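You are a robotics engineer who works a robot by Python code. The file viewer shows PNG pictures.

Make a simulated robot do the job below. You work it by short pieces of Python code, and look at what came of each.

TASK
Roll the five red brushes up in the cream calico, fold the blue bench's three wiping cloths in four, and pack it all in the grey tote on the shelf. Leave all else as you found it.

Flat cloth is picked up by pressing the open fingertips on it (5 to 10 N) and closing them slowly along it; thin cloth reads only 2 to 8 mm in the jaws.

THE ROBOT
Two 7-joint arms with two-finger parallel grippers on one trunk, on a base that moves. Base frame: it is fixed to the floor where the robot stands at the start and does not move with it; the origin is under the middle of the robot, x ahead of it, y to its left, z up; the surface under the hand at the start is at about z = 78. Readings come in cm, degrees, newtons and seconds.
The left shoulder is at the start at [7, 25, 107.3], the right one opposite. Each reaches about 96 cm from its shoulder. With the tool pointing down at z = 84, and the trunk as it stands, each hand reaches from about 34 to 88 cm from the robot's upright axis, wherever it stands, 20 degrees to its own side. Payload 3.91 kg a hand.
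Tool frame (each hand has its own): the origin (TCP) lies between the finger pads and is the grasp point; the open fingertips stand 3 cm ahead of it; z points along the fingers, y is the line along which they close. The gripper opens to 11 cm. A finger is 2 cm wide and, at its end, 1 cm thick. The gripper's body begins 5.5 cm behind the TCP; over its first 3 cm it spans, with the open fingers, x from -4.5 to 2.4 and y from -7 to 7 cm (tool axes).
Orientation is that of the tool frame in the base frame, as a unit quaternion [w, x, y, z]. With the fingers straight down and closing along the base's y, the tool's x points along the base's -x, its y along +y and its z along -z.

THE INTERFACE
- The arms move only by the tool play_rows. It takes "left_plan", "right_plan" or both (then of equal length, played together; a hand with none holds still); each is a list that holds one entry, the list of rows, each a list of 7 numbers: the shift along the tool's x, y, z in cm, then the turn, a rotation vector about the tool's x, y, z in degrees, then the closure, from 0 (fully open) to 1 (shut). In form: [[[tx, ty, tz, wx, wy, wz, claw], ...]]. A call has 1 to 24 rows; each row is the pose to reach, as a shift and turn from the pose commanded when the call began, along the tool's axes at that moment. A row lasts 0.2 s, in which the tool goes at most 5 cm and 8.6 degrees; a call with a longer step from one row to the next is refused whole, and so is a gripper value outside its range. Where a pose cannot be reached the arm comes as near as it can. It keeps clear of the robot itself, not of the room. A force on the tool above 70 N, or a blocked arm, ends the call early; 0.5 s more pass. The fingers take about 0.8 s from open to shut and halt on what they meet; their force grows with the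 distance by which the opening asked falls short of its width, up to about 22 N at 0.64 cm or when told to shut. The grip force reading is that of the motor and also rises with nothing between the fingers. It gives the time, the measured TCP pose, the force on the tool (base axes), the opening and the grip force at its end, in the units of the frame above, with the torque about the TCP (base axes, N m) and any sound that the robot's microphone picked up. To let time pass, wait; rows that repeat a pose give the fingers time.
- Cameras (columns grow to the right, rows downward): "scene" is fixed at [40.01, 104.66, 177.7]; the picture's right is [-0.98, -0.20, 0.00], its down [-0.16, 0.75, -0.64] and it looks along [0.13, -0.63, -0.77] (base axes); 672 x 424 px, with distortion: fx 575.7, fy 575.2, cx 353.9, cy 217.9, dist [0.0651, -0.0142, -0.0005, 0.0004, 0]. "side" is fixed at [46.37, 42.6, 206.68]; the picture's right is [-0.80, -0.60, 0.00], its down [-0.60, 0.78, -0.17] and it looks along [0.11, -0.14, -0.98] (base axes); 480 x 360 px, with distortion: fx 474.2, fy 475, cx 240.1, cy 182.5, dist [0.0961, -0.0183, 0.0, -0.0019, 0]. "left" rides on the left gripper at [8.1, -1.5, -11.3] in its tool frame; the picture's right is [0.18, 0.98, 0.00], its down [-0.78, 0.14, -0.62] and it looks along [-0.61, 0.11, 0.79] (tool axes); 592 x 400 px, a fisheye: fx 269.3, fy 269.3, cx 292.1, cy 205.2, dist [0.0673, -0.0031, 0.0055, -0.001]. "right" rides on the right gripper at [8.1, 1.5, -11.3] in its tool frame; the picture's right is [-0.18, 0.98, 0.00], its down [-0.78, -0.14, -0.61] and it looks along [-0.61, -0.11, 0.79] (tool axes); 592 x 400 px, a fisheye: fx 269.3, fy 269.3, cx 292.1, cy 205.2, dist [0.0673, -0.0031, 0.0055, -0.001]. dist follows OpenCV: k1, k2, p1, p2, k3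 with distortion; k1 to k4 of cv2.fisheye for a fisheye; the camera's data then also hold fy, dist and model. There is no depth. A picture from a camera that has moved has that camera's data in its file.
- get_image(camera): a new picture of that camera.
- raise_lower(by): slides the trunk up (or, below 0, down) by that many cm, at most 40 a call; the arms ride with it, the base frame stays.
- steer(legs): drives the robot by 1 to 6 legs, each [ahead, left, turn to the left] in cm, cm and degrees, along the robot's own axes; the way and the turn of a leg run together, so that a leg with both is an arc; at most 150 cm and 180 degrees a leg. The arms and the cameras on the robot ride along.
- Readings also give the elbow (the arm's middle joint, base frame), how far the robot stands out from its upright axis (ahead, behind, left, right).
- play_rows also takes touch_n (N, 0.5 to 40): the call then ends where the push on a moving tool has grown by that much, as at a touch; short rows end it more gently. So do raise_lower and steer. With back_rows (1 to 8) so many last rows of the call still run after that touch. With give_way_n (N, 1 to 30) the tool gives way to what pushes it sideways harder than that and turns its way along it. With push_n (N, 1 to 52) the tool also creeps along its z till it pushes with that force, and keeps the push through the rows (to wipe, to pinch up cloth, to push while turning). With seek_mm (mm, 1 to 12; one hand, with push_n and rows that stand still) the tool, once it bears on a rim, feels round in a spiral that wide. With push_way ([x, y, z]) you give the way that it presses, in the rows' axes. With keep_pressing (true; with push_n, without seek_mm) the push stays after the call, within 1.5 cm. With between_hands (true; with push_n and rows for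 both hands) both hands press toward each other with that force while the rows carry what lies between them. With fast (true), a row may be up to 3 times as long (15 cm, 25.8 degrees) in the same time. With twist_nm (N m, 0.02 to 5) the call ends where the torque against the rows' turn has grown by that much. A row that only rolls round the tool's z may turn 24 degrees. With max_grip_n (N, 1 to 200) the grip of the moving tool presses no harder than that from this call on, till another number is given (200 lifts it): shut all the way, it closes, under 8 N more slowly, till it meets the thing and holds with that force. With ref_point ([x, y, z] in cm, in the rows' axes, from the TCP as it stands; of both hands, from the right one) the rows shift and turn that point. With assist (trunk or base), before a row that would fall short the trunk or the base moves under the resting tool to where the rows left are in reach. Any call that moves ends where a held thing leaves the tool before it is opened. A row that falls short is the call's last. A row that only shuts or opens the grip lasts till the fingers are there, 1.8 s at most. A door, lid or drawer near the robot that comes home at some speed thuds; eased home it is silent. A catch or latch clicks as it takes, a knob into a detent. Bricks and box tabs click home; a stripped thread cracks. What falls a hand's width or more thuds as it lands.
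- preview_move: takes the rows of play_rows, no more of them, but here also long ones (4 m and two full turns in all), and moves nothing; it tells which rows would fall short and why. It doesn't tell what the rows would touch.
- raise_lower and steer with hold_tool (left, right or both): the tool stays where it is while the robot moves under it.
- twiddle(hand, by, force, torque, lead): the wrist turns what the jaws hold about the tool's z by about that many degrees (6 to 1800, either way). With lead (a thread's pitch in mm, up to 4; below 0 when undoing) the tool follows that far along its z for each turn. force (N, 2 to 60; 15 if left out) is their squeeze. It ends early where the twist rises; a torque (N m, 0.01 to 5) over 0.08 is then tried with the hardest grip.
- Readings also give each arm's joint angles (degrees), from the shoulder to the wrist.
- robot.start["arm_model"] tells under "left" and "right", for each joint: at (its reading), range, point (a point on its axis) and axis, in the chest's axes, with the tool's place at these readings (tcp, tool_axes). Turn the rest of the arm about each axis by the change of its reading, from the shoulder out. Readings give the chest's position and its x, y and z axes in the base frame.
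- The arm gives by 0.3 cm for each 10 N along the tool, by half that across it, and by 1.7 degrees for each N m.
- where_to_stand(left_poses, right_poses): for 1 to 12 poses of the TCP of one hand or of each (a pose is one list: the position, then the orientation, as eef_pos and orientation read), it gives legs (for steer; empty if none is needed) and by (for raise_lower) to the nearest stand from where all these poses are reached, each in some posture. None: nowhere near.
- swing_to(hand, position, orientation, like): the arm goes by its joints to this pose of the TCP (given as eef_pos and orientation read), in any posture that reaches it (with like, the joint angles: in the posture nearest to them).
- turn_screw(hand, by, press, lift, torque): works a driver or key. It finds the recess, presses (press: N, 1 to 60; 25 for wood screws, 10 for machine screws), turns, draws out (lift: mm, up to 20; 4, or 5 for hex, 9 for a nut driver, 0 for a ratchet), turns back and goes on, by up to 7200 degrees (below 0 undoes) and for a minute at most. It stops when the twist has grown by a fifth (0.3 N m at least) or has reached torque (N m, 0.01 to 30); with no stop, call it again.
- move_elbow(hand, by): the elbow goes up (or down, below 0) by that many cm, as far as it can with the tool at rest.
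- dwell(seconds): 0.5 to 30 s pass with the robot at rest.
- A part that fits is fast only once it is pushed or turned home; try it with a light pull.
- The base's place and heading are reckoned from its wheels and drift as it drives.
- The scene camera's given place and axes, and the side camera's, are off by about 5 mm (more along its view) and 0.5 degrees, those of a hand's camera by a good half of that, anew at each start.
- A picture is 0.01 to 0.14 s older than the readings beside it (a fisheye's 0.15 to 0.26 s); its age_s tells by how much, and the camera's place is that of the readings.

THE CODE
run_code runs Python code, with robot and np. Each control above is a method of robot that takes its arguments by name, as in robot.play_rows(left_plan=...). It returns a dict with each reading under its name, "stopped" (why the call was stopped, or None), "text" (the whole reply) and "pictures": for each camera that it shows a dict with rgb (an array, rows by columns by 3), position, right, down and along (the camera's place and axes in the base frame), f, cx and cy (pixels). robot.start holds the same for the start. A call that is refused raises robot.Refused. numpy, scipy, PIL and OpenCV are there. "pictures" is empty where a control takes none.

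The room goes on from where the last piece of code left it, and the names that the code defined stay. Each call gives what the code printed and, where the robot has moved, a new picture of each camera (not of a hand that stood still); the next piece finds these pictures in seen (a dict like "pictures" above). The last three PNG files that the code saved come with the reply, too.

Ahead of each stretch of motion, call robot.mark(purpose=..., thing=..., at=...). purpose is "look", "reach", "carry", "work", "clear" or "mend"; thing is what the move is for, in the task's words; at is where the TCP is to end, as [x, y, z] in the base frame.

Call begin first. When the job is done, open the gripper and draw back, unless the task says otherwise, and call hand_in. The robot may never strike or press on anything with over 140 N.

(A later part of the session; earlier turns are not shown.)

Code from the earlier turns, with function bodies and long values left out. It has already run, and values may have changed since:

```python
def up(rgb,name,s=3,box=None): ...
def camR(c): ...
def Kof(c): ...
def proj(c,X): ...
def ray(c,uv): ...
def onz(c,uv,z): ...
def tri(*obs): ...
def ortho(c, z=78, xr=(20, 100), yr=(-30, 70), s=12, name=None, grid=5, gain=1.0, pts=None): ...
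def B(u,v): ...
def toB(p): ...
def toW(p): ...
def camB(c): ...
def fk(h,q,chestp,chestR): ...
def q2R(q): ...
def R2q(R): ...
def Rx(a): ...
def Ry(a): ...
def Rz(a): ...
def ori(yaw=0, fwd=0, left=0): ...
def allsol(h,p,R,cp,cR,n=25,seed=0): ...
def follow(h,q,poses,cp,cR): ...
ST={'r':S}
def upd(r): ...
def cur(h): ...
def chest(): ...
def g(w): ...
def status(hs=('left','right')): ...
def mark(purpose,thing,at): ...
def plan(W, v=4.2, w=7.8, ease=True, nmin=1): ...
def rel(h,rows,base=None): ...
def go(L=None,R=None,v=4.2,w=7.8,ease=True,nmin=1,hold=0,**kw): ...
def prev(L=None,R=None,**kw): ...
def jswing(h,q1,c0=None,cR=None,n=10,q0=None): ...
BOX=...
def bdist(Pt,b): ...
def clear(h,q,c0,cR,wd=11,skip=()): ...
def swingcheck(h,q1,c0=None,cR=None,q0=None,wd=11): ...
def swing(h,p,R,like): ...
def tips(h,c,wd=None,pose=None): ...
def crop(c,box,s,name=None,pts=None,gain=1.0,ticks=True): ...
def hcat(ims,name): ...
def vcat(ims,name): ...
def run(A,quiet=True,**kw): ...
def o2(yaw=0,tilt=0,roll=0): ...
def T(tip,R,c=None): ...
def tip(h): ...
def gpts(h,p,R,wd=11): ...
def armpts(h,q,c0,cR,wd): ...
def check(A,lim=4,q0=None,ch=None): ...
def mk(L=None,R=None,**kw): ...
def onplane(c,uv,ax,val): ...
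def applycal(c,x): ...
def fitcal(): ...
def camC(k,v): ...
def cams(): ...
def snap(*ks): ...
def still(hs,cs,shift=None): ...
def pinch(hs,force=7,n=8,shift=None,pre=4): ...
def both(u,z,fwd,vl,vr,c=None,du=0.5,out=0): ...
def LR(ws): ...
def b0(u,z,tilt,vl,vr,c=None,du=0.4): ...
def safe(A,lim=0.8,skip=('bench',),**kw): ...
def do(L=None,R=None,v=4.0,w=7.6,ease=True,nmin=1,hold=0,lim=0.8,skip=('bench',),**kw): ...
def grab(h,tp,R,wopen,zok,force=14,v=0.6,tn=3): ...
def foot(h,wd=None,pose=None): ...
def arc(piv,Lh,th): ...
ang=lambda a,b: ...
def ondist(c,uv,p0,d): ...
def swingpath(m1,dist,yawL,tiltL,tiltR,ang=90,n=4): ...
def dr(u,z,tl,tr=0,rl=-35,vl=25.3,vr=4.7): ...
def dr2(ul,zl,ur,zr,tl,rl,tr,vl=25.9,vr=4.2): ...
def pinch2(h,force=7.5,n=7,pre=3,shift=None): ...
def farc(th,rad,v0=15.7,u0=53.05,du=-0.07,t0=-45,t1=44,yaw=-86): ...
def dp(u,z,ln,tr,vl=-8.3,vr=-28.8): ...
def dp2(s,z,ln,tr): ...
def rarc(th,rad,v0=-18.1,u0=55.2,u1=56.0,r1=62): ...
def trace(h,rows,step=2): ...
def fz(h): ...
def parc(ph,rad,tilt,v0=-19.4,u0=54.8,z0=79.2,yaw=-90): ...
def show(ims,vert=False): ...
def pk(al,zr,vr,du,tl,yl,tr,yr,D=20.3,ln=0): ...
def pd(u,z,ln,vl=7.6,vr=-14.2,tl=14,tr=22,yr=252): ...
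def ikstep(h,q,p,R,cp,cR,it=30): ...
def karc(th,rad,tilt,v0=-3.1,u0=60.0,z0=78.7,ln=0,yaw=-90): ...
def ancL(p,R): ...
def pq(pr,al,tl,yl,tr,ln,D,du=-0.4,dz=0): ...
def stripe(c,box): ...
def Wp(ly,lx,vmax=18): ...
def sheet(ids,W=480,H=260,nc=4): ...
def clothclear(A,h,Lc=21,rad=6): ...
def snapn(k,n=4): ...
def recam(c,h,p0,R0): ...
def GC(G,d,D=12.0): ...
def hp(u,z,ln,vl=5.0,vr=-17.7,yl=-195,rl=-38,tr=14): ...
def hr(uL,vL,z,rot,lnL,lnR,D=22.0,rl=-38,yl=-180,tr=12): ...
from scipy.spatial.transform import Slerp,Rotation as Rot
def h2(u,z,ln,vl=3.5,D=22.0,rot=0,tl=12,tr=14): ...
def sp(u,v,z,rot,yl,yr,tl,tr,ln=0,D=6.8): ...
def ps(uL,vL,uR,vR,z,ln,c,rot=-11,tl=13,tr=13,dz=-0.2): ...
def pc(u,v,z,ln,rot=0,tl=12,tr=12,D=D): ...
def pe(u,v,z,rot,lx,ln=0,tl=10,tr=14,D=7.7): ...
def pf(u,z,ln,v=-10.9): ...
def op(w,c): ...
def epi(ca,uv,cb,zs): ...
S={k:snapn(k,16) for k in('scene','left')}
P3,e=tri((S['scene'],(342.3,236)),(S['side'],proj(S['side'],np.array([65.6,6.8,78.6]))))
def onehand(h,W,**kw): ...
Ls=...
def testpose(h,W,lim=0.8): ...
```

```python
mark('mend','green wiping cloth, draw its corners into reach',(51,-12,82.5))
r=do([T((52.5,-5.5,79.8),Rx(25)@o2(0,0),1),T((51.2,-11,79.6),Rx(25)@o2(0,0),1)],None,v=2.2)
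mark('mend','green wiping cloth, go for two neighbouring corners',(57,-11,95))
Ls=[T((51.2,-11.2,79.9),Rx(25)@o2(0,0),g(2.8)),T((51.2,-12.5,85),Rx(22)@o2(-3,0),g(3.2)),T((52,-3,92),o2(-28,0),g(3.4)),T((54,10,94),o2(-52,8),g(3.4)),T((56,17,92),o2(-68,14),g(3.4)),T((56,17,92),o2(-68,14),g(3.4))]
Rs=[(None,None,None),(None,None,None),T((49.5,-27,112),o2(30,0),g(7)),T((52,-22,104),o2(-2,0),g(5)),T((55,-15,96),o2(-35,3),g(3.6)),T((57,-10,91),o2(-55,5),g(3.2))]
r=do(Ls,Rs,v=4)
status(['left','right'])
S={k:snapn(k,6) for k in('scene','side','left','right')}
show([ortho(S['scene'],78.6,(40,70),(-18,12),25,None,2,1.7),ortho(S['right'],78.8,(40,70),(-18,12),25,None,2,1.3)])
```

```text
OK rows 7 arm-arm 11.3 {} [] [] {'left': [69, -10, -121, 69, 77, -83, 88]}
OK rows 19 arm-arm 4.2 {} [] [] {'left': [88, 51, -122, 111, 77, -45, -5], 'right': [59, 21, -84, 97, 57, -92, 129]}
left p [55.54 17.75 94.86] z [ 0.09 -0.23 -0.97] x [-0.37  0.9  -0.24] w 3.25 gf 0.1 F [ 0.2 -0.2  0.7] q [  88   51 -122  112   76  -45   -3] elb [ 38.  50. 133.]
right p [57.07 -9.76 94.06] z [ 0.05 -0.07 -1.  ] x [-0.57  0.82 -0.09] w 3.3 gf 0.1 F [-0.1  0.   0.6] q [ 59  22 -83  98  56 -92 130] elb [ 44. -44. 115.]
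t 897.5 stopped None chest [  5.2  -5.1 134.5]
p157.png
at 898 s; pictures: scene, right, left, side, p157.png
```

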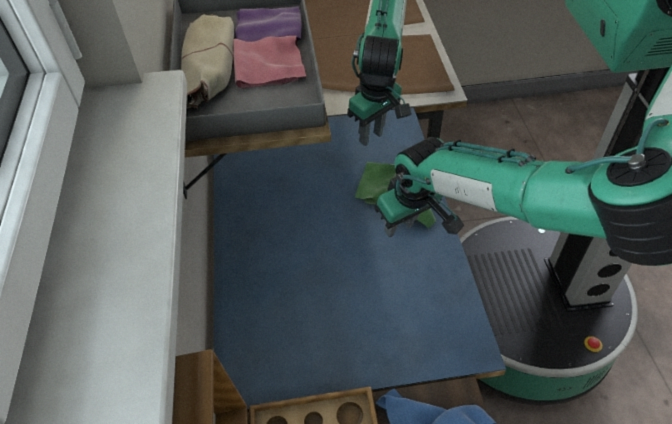

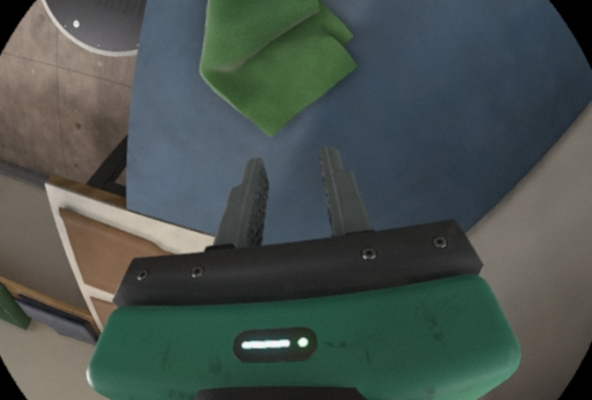

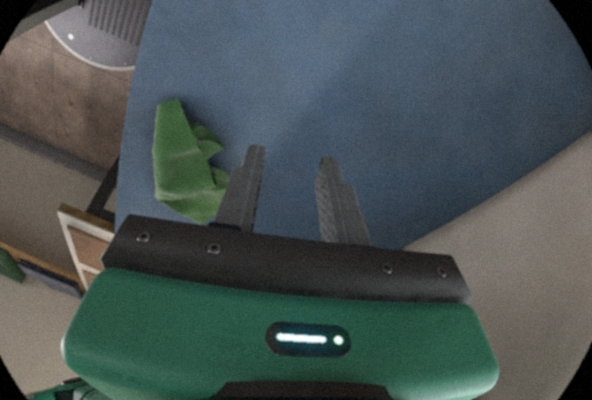

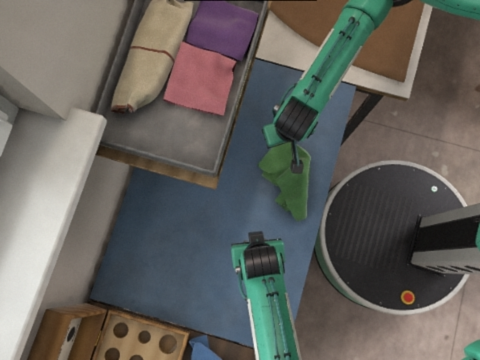

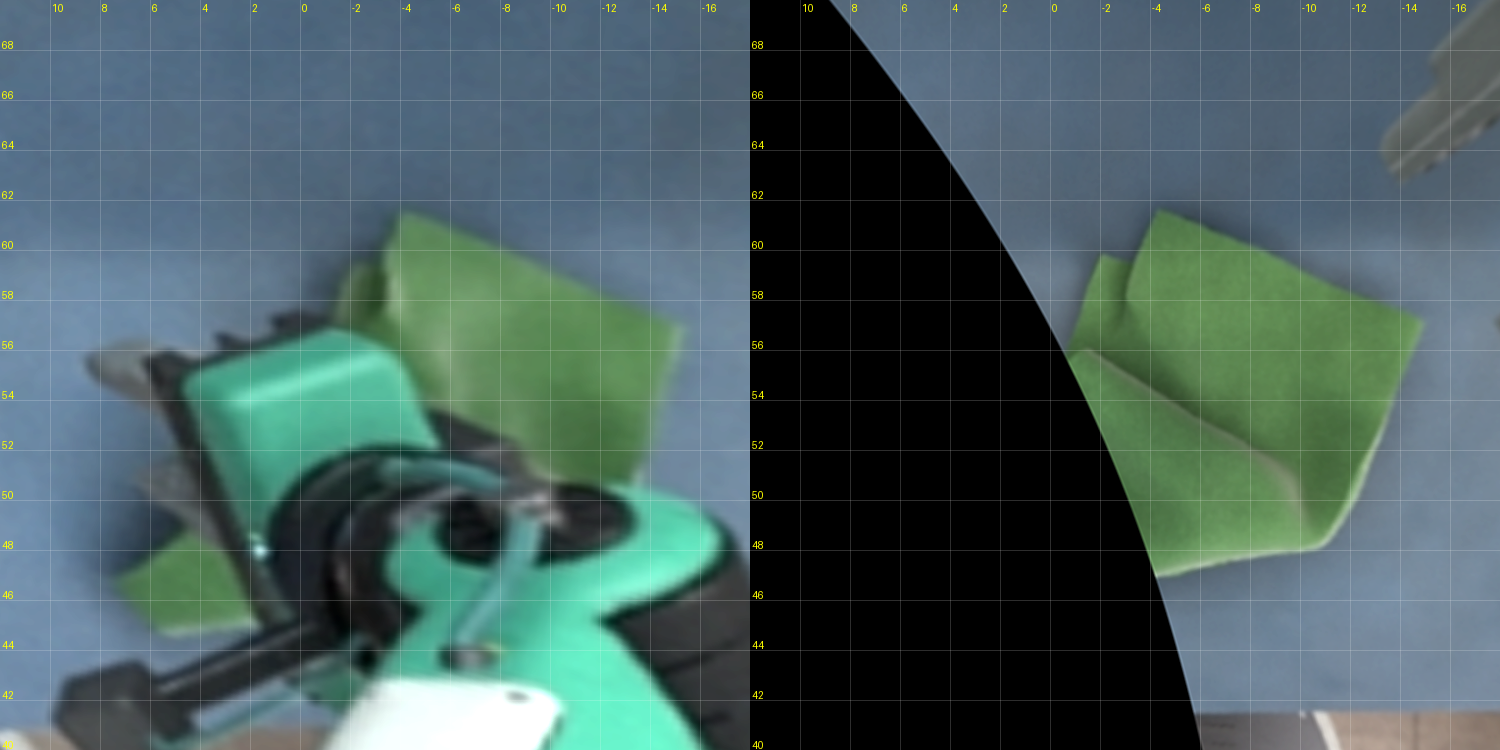

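```python
P3=onz(S['right'],(357,65),78.6); print(P3, onz(S['right'],(353.5,36),78.6))
Rr=o2(-67,4); yv=Rr[:,1]; print(yv)
cen=np.array([61.6,-4.3,0])-1.65*np.array([0.924,0.383,0]); print(cen)
mark('mend','green wiping cloth, pinch its first corner',(cen[0],cen[1],81.4))
r=do(None,[T((cen[0]-0.3,cen[1]-0.6,83),Rr,g(3.1)),T((cen[0],cen[1],79.3),Rr,g(3.1))],v=[3.2,2.0],max_grip_n=200)
status(['right'])
Sr=snapn('right',4)
show([crop(Sr,(200,40,400,240),4,None,None,1.3),ortho(Sr,78.6,(54,66),(-11,1),65,None,1,1.3)])
```

```text
[61.64 -4.32 78.6 ] [59.96 -2.08 78.6 ]
[0.92 0.39 0.  ]
[60.08 -4.93  0.  ]
OK rows 6 arm-arm 8.8 {} [] [] {'right': [52, 10, -85, 74, 51, -81, 133]}
right p [59.98 -4.7  82.24] z [ 0.02 -0.06 -1.  ] x [-0.39  0.92 -0.07] w 3.3 gf 0.0 F [0.3 0.2 0.2] q [ 52  10 -85  74  51 -81 133] elb [ 43. -36. 110.]
t 899.0 stopped None chest [  5.2  -5.1 134.6]
p158.png
at 899 s; pictures: scene, right, side, p158.png
```

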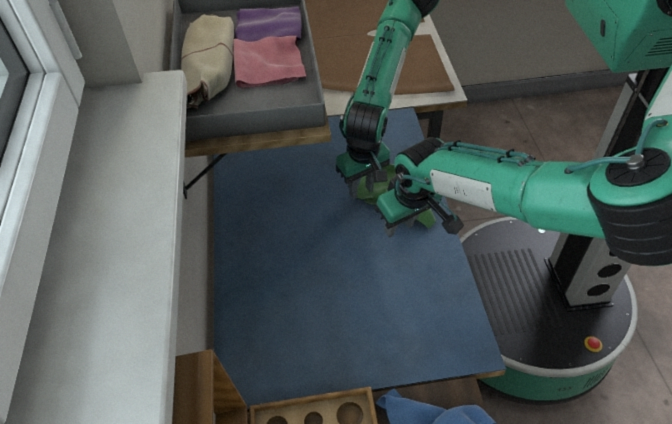

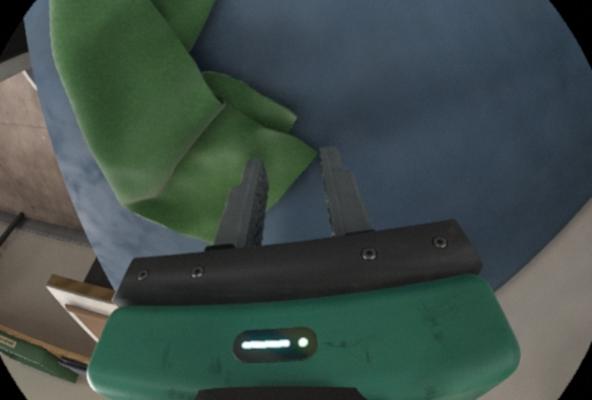

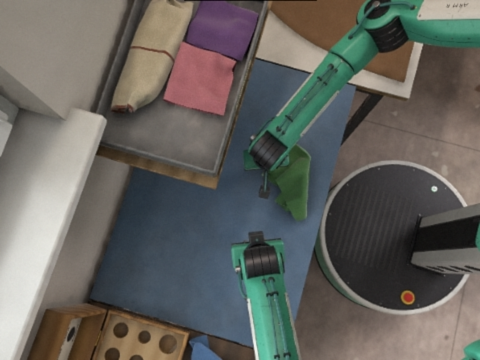

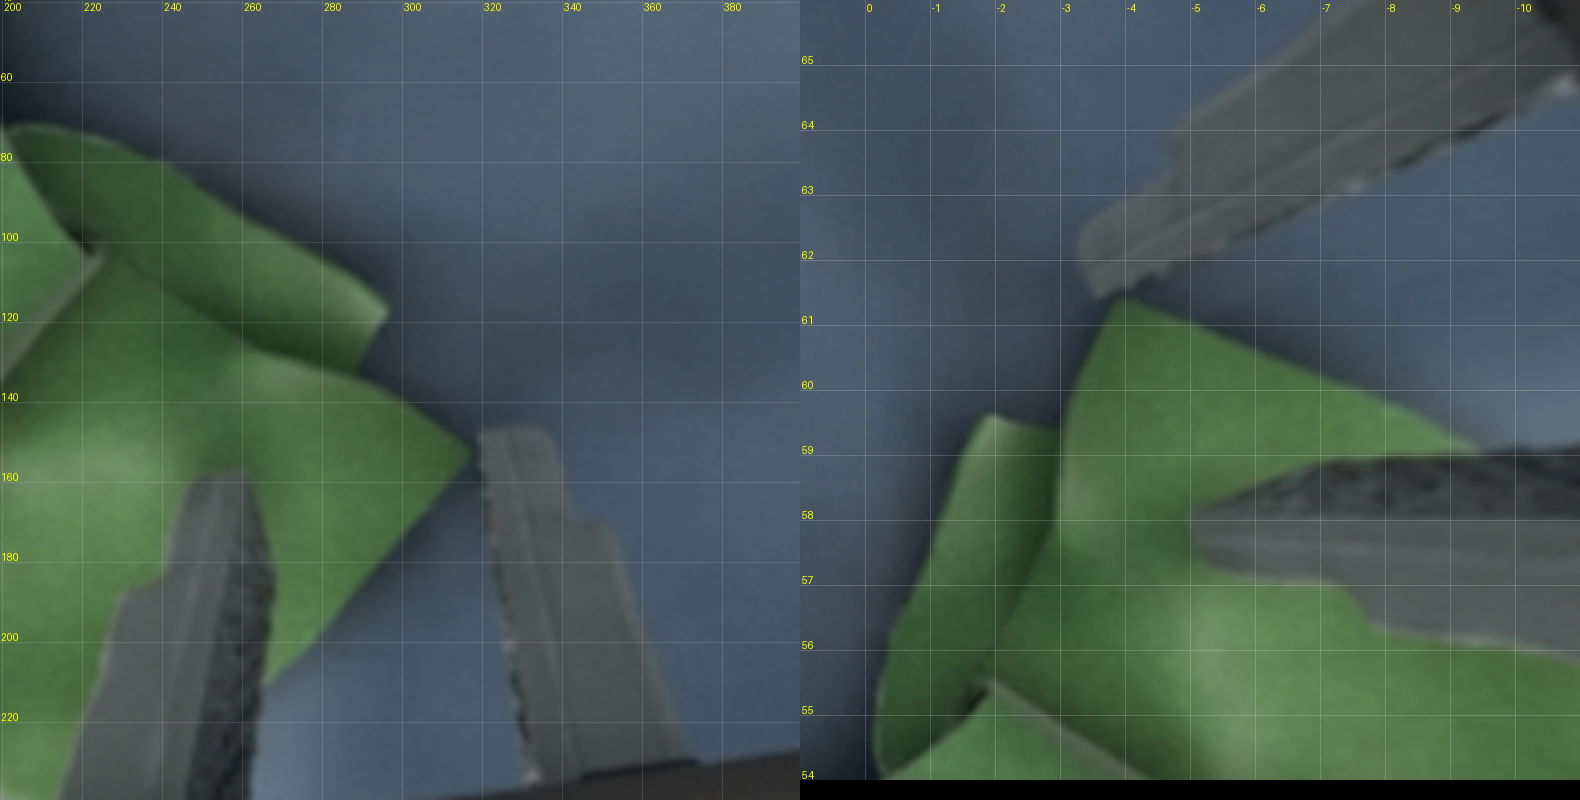

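```python
r=pinch2('right',force=6.5,n=6,pre=3); status(['right']); print(tip('right'))
if ST['r']['right_gripper_width']>0.1 and not r['stopped']:
    t=tip('right')
    mark('mend','green wiping cloth, open out its edge',(57.5,-9,87))
    r=do(None,[T((t[0]-0.8,t[1]-1.0,81.5),o2(-60,4),1.0),T((57.5,-8,84.5),o2(-40,3),1.0)],v=[1.6,2.2])
    status(['right'])
S={k:snapn(k,4) for k in('side','left','right')}
show([crop(S['right'],(130,0,430,240),3.2,None,None,1.3),crop(S['left'],(110,70,270,240),4.5,None,None,1.3)])
```

```text
right p [60.03 -4.64 81.32] z [ 0.03 -0.06 -1.  ] x [-0.39  0.92 -0.07] w 0.0 gf 17.2 F [-0.3 -1.8  6.3] q [ 51  10 -84  73  50 -80 132] elb [ 42. -35. 110.]
t 908.0 stopped None chest [  5.1  -5.1 134.6]
[60.11 -4.83 78.33]
p159.png
at 908 s; pictures: scene, right, side, p159.png
```

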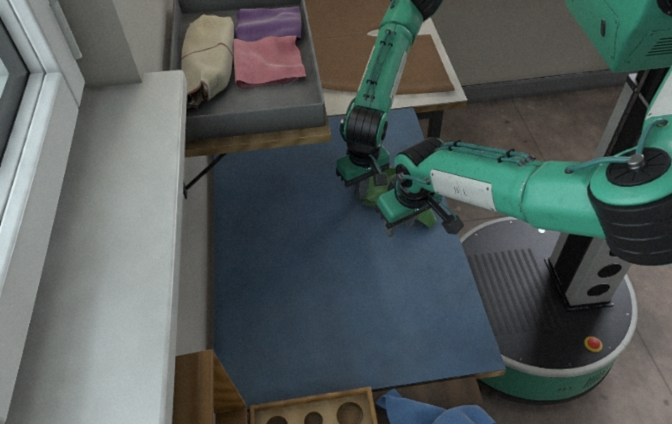

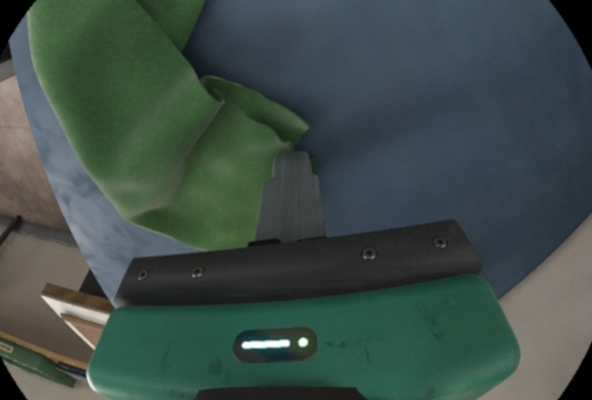

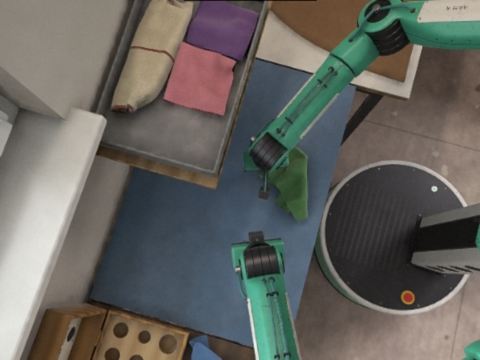

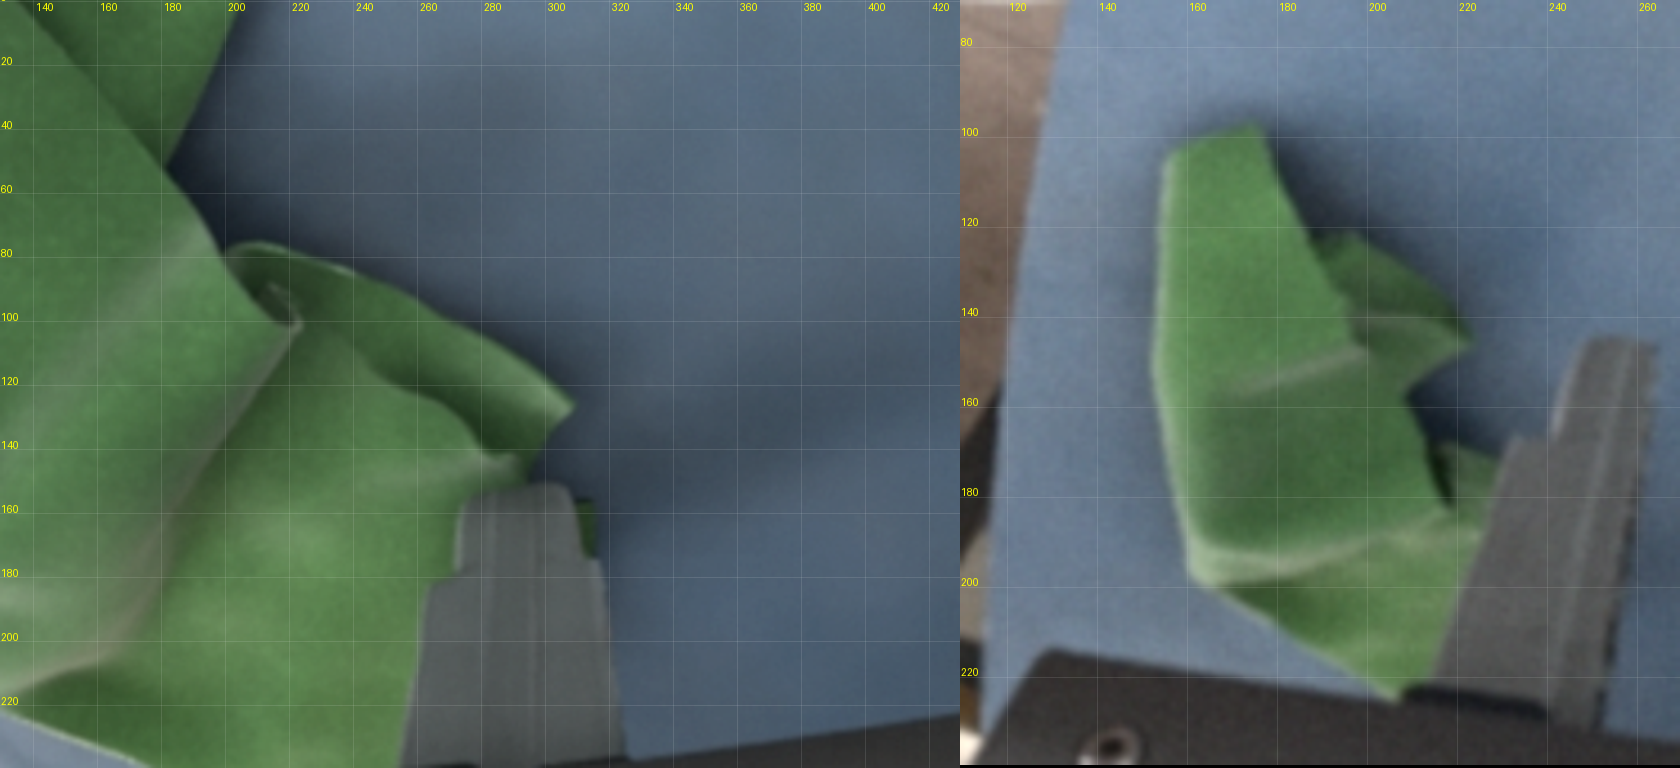

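```python
def lean(R,deg):  # +deg lowers the finger on the +y side
    return R@Rot.from_rotvec([np.radians(deg),0,0]).as_matrix()
Rr2=lean(o2(-67,2),3.5); print(Rr2[:,1].round(3))
t=tip('right'); d=np.array([0.924,0.383,0])
mark('mend','green wiping cloth, pinch its first corner again',(59.2,-5.1,81.4))
p1=t+[0,0,1.1]; p2=t-0.9*d+[0,0,1.2]
r=do(None,[T(p1,o2(-67,3),g(0.6)),T(p2,Rr2,g(3.0))],v=1.0,hold=2)
status(['right']); print(tip('right'))
Sr=snapn('right',4)
show([crop(Sr,(200,40,400,240),4,None,None,1.3),ortho(Sr,78.6,(54,66),(-11,1),65,None,1,1.3,[tip('right')+1.6*d,tip('right')-1.6*d])])
```

```text
[ 0.92  0.39 -0.06]
OK rows 5 arm-arm 8.8 {} [] [] {'right': [51, 10, -83, 73, 54, -83, 131]}
right p [59.44 -5.11 82.24] z [-0.04 -0.06 -1.  ] x [-0.39  0.92 -0.04] w 3.0 gf 0.1 F [ 0.1 -0.4  0.2] q [ 51  11 -83  74  54 -83 131] elb [ 43. -36. 110.]
t 909.0 stopped None chest [  5.2  -5.1 134.6]
[59.32 -5.28 79.25]
p160.png
at 909 s; pictures: scene, right, side, p160.png
```

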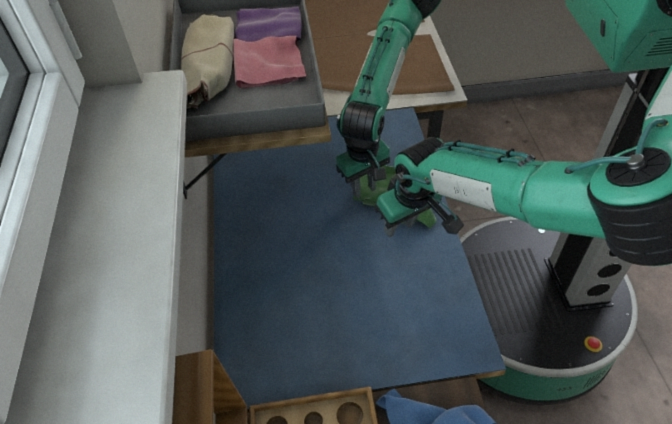

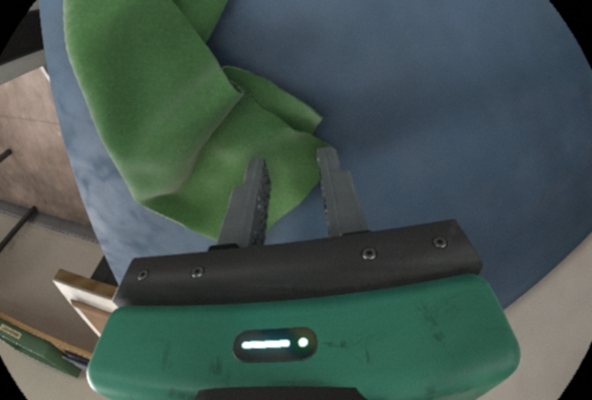

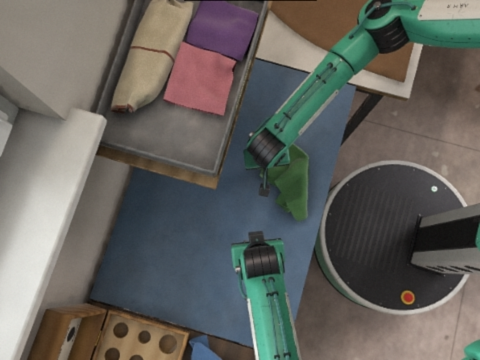

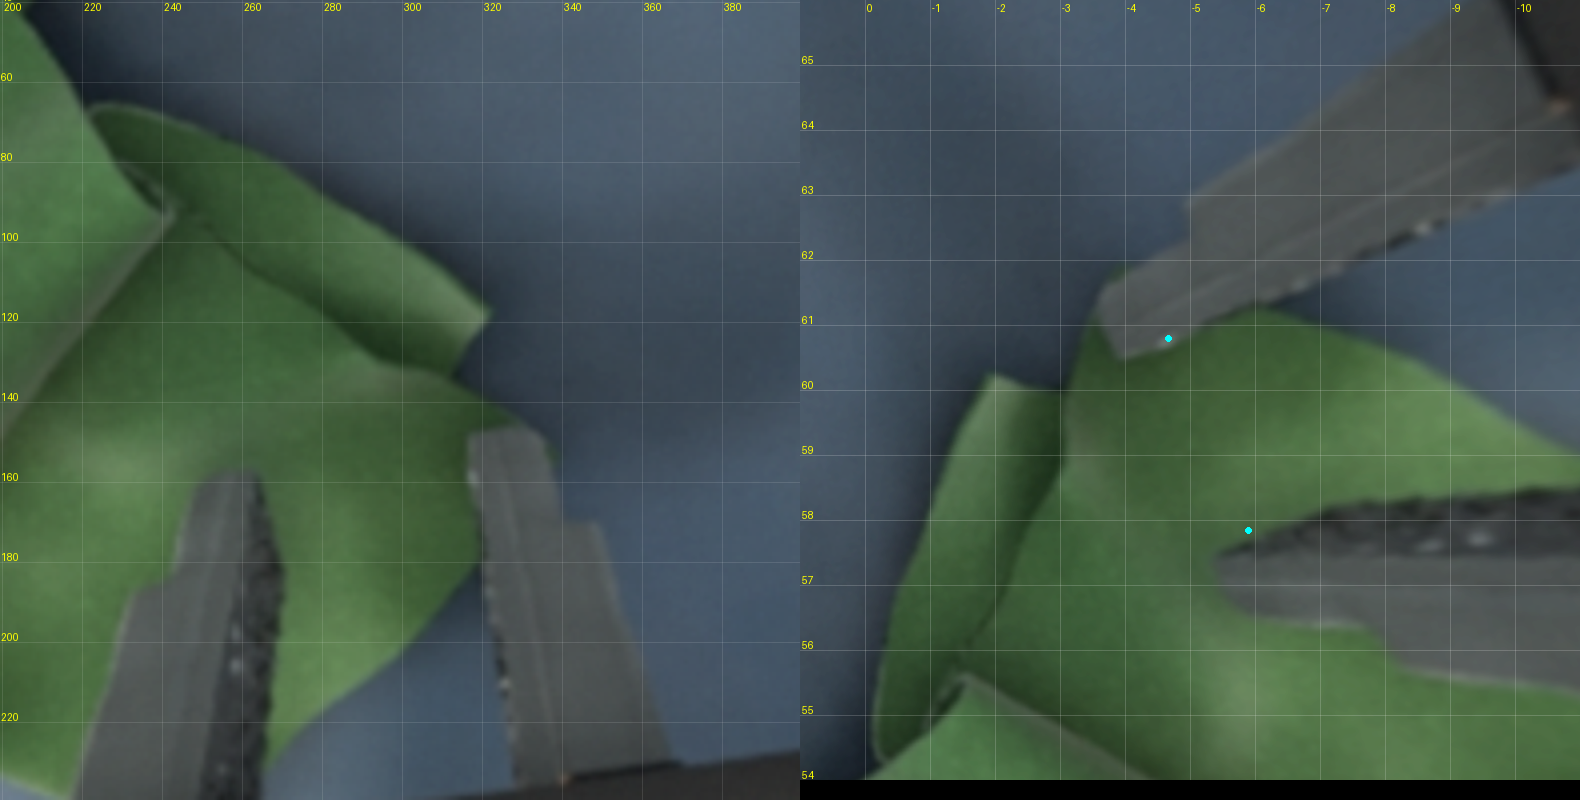

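```python
r=pinch2('right',force=6.5,n=6,pre=2); status(['right']); print(tip('right'))
if ST['r']['right_gripper_width']>0.1 and not r['stopped']:
    t=tip('right')
    mark('mend','green wiping cloth, open out its edge',(57.5,-8,87))
    r=do(None,[T((t[0]-0.5,t[1]-0.8,81.3),o2(-60,3),1.0),T((57.5,-8,84),o2(-42,3),1.0)],v=[1.6,2.2])
    status(['right'])
S={k:snapn(k,4) for k in('side','left','right')}
show([crop(S['right'],(130,0,430,240),3.2,None,None,1.3),crop(S['left'],(110,70,270,240),4.5,None,None,1.3)])
```

```text
right p [59.44 -5.04 81.28] z [-0.04 -0.05 -1.  ] x [-0.39  0.92 -0.03] w 0.0 gf 17.5 F [0.4 0.7 4.9] q [ 50  10 -83  72  53 -82 130] elb [ 42. -36. 109.]
t 912.6 stopped None chest [  5.2  -5.1 134.6]
[59.32 -5.2  78.29]
p161.png
at 913 s; pictures: scene, right, side, p161.png
```

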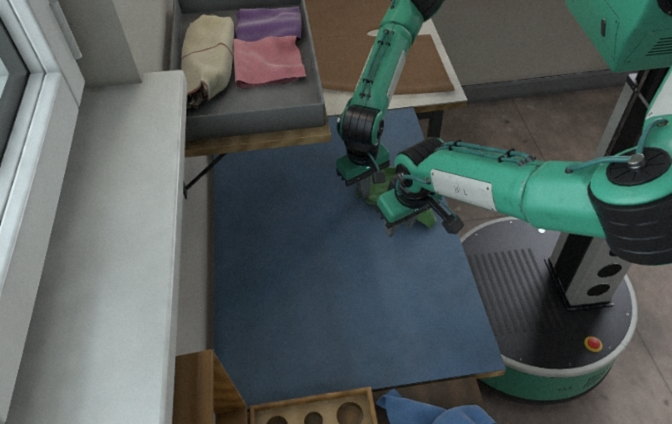

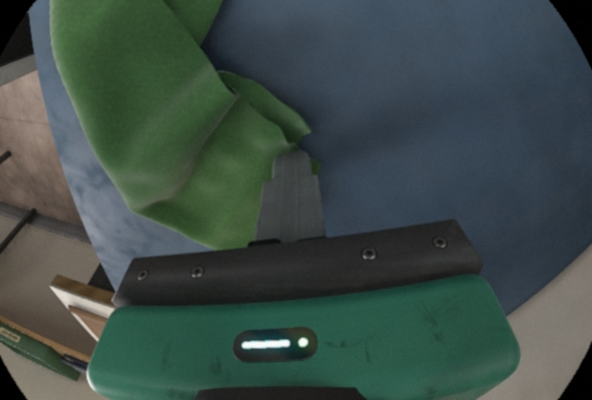

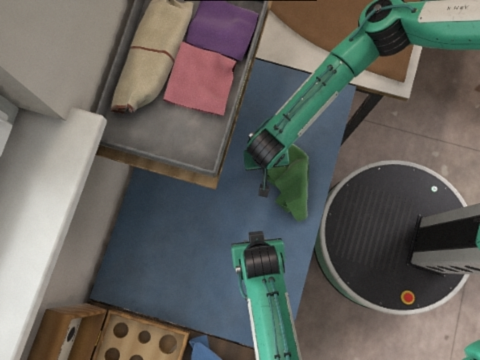

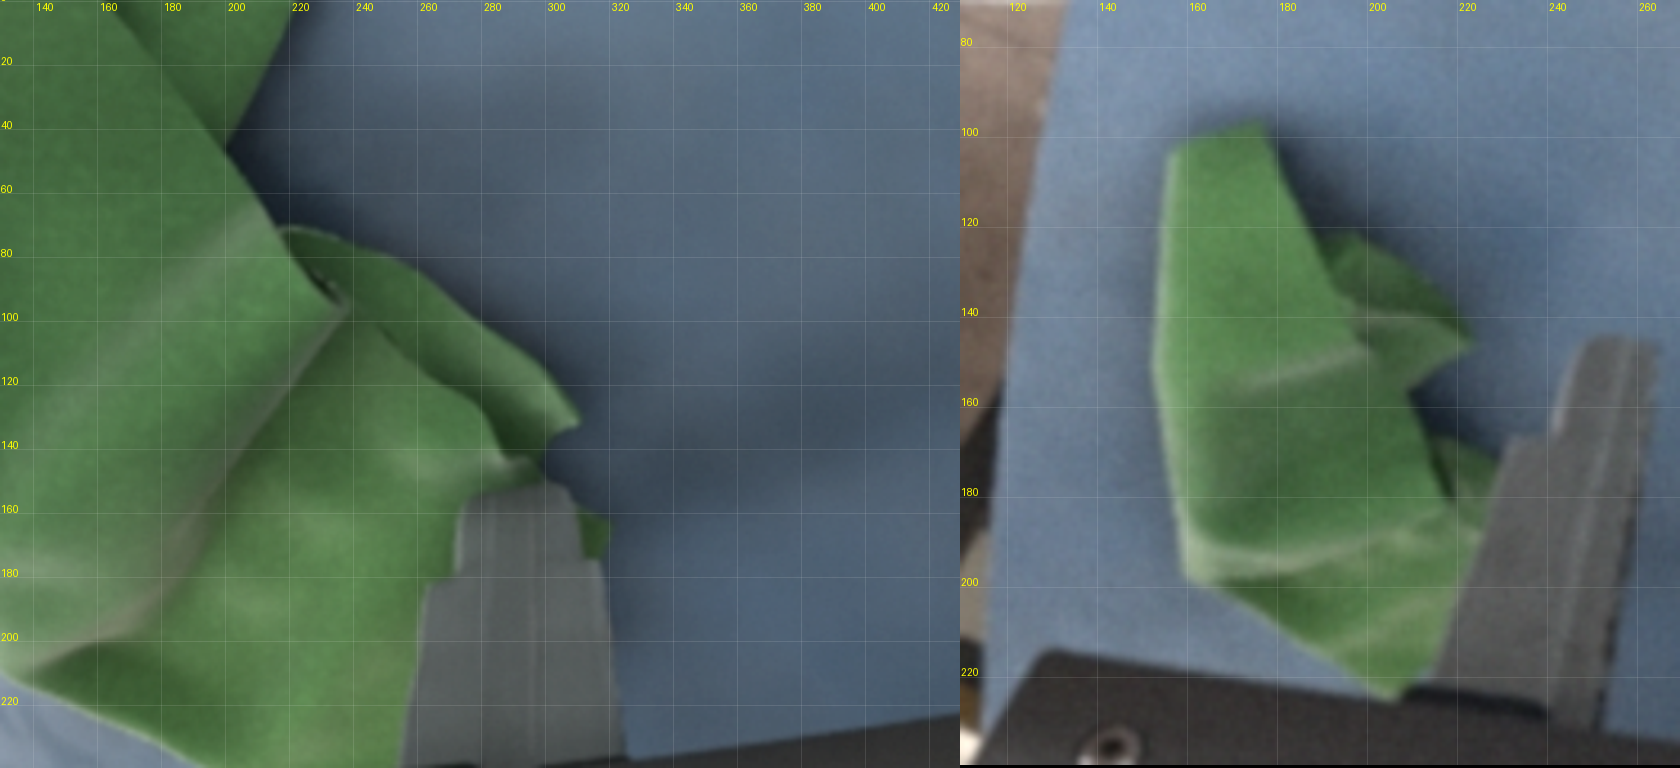

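```python
import linecache,re
ks=sorted([k for k in linecache.cache if re.fullmatch(r'code\d+',k)],key=lambda s:int(s[4:]))
print(len(ks),ks[:3],ks[-3:])
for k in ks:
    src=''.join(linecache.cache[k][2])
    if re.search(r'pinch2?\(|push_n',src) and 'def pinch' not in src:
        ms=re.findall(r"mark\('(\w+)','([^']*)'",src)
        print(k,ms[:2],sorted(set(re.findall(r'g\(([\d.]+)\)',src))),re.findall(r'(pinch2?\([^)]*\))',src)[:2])
```

```text
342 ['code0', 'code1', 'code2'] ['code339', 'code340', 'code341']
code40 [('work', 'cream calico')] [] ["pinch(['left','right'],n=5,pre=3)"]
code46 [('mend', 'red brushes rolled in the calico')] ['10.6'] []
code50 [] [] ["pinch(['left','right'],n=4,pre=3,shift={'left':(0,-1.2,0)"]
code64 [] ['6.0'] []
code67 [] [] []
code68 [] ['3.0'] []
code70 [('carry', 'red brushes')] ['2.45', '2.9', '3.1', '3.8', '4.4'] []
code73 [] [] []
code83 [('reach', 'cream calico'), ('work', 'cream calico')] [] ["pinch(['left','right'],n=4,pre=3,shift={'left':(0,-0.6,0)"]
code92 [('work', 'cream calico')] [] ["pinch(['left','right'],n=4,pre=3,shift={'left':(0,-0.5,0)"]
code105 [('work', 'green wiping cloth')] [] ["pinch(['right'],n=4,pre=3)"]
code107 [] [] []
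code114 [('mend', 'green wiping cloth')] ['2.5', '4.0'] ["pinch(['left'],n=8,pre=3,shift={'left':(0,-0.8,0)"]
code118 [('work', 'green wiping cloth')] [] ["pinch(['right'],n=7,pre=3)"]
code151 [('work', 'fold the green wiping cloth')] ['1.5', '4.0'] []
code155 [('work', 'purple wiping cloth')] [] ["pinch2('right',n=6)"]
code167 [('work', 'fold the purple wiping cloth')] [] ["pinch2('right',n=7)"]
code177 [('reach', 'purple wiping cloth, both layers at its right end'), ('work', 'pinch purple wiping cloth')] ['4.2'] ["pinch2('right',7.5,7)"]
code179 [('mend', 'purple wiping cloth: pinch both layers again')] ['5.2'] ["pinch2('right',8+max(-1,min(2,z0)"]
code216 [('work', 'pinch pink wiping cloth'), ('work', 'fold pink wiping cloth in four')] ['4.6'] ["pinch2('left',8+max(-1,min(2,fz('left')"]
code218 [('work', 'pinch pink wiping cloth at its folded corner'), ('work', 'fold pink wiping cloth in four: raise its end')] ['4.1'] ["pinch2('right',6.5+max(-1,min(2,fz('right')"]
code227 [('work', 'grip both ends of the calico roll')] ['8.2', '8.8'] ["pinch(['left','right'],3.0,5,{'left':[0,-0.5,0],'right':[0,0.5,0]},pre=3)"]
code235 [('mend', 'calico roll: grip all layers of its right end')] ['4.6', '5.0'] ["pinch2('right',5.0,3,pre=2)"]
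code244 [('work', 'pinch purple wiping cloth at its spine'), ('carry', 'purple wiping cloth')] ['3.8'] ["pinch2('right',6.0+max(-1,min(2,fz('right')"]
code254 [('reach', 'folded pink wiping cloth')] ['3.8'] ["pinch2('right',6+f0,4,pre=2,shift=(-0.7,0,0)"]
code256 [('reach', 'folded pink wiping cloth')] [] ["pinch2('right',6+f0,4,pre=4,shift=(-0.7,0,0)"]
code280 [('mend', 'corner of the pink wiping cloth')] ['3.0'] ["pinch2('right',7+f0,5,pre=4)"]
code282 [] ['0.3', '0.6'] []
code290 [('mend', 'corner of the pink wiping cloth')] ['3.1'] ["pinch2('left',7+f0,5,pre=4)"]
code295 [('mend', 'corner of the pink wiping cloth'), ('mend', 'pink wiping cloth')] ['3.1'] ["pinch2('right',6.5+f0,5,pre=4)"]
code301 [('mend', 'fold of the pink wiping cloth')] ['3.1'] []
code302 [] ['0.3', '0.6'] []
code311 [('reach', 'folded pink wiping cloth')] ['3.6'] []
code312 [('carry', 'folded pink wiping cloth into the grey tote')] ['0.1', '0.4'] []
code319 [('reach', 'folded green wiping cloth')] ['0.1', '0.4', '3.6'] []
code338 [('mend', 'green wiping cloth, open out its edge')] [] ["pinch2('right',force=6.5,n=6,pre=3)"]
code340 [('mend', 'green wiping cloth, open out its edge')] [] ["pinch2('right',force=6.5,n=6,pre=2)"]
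at 913 s; pictures: none, as the robot has not moved
```

```python
Rr3=lean(o2(-72,2),1.5)
t=tip('right')
mark('mend','green wiping cloth, pinch its first corner with a wider span',(58.3,-5.6,81.4))
r=do(None,[T(t+[0,0,1.2],Rr2,g(0.5)),T(t-0.9*d+[0,-0.1,1.2],Rr3,g(4.2))],v=1.0,hold=2)
status(['right']); print(tip('right'))
Sr=snapn('right',6); y=cur('right')[1][:,1]
show([crop(Sr,(200,40,400,240),4,None,None,1.3),ortho(Sr,78.6,(54,66),(-11,1),65,None,1,1.3,[tip('right')+2.1*y,tip('right')-2.1*y])])
```

```text
OK rows 6 arm-arm 9.2 {} [] [] {'right': [50, 12, -82, 76, 51, -83, 137]}
right p [58.49 -5.58 82.3 ] z [-0.01 -0.05 -1.  ] x [-0.3   0.95 -0.04] w 4.2 gf 0.0 F [ 0.1 -0.1  0.4] q [ 49  12 -82  77  51 -83 138] elb [ 42. -37. 109.]
t 913.8 stopped None chest [  5.2  -5.1 134.6]
[58.46 -5.72 79.3 ]
p162.png
at 914 s; pictures: scene, right, side, p162.png
```

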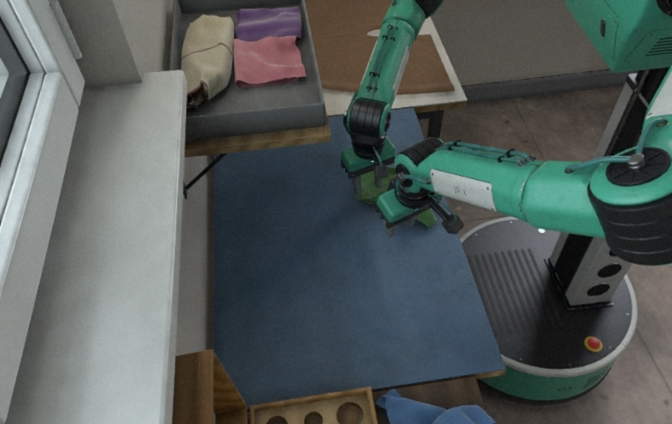

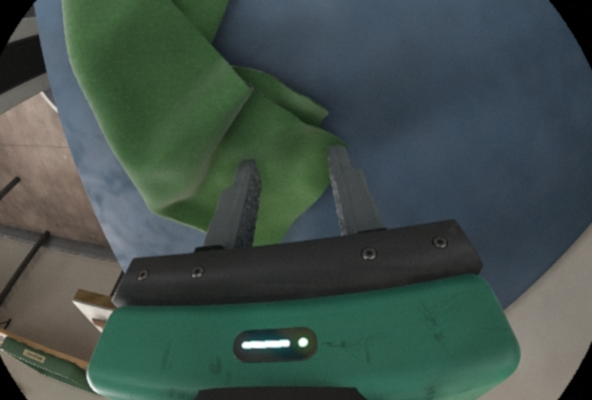

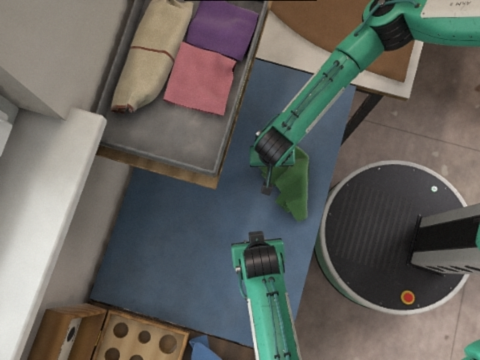

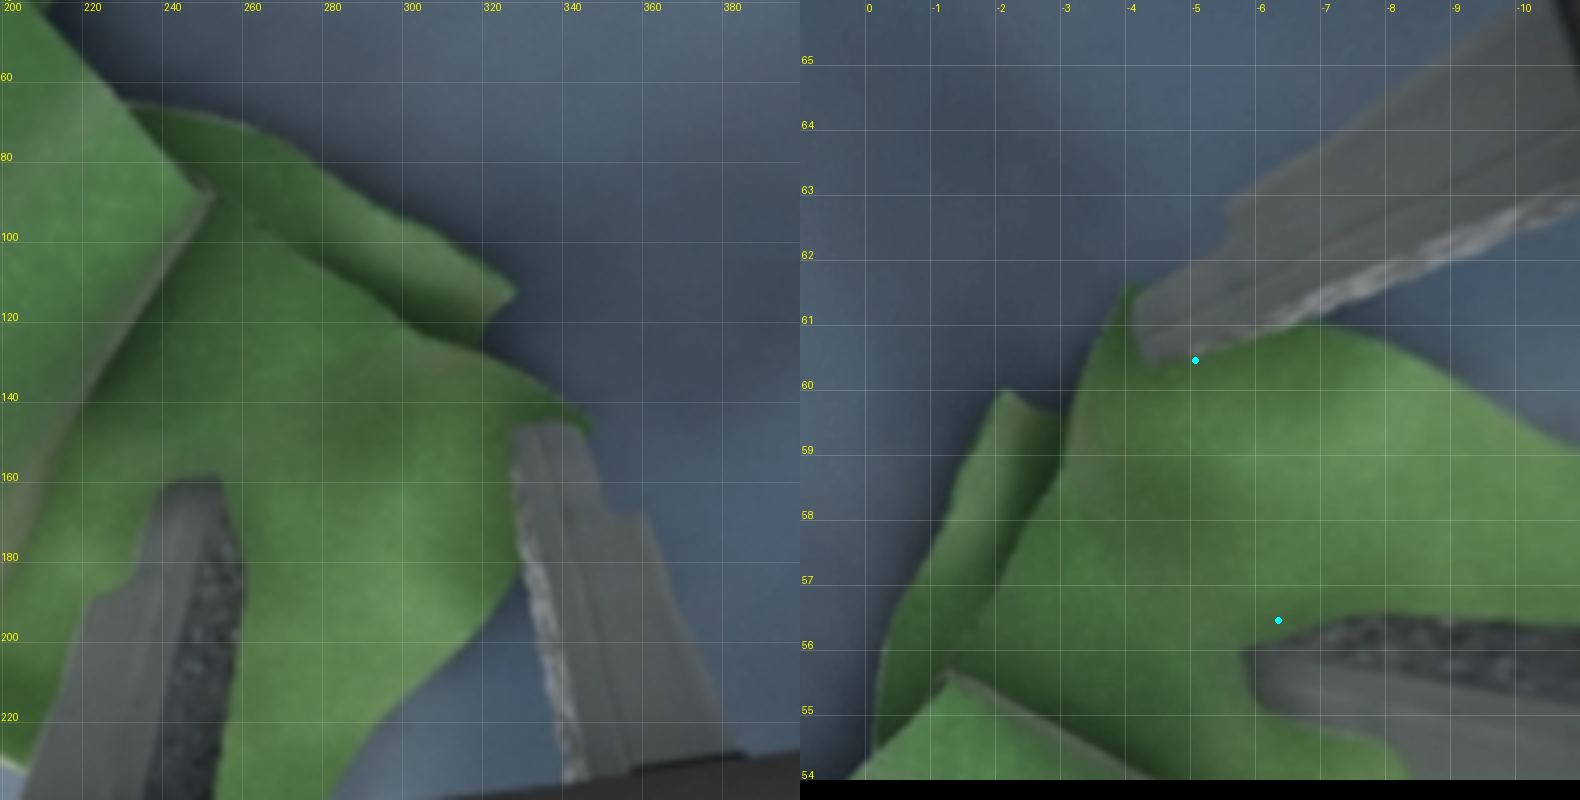

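```python
r=do(None,[T((58.15,-5.55,78.65),Rr3,g(4.2))],v=1.0)
f0=fz('right'); print(f0)
r=pinch2('right',force=8.5,n=8,pre=4); status(['right']); print(tip('right'))
Sa=snapn('right',3)
if ST['r']['right_gripper_width']>0.1 and not r['stopped']:
    t=tip('right')
    mark('mend','green wiping cloth, open out its edge',(56.5,-8,87))
    r=do(None,[T((t[0]-0.3,t[1]-0.6,81.3),o2(-64,3),1.0),T((56.8,-8,84),o2(-46,3),1.0)],v=[1.6,2.2])
    status(['right'])
S={k:snapn(k,4) for k in('side','left','right')}
show([crop(Sa,(200,40,400,240),3.6,None,None,1.3),crop(S['right'],(130,0,430,240),3.0,None,None,1.3)])
```

```text
OK rows 2 arm-arm 9.2 {} [] [] {'right': [49, 12, -82, 76, 51, -82, 137]}
0.6
right p [58.22 -5.33 81.25] z [-0.02 -0.04 -1.  ] x [-0.31  0.95 -0.03] w 0.48 gf 3.5 F [0.8 0.4 8.5] q [ 48  12 -81  76  50 -82 136] elb [ 41. -37. 108.]
t 922.6 stopped None chest [  5.1  -5.1 134.5]
[58.17 -5.44 78.25]
OK rows 6 arm-arm 9.3 {} [] [] {'right': [54, 19, -85, 89, 53, -84, 118]}
right p [56.66 -7.94 86.67] z [ 0.03 -0.04 -1.  ] x [-0.69  0.72 -0.05] w 0.21 gf 22.3 F [0.1 0.2 0. ] q [ 53  19 -85  90  53 -84 118] elb [ 43. -41. 112.]
t 924.2 stopped None chest [  5.2  -5.1 134.5]
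p163.png
at 924 s; pictures: scene, right, side, p163.png
```

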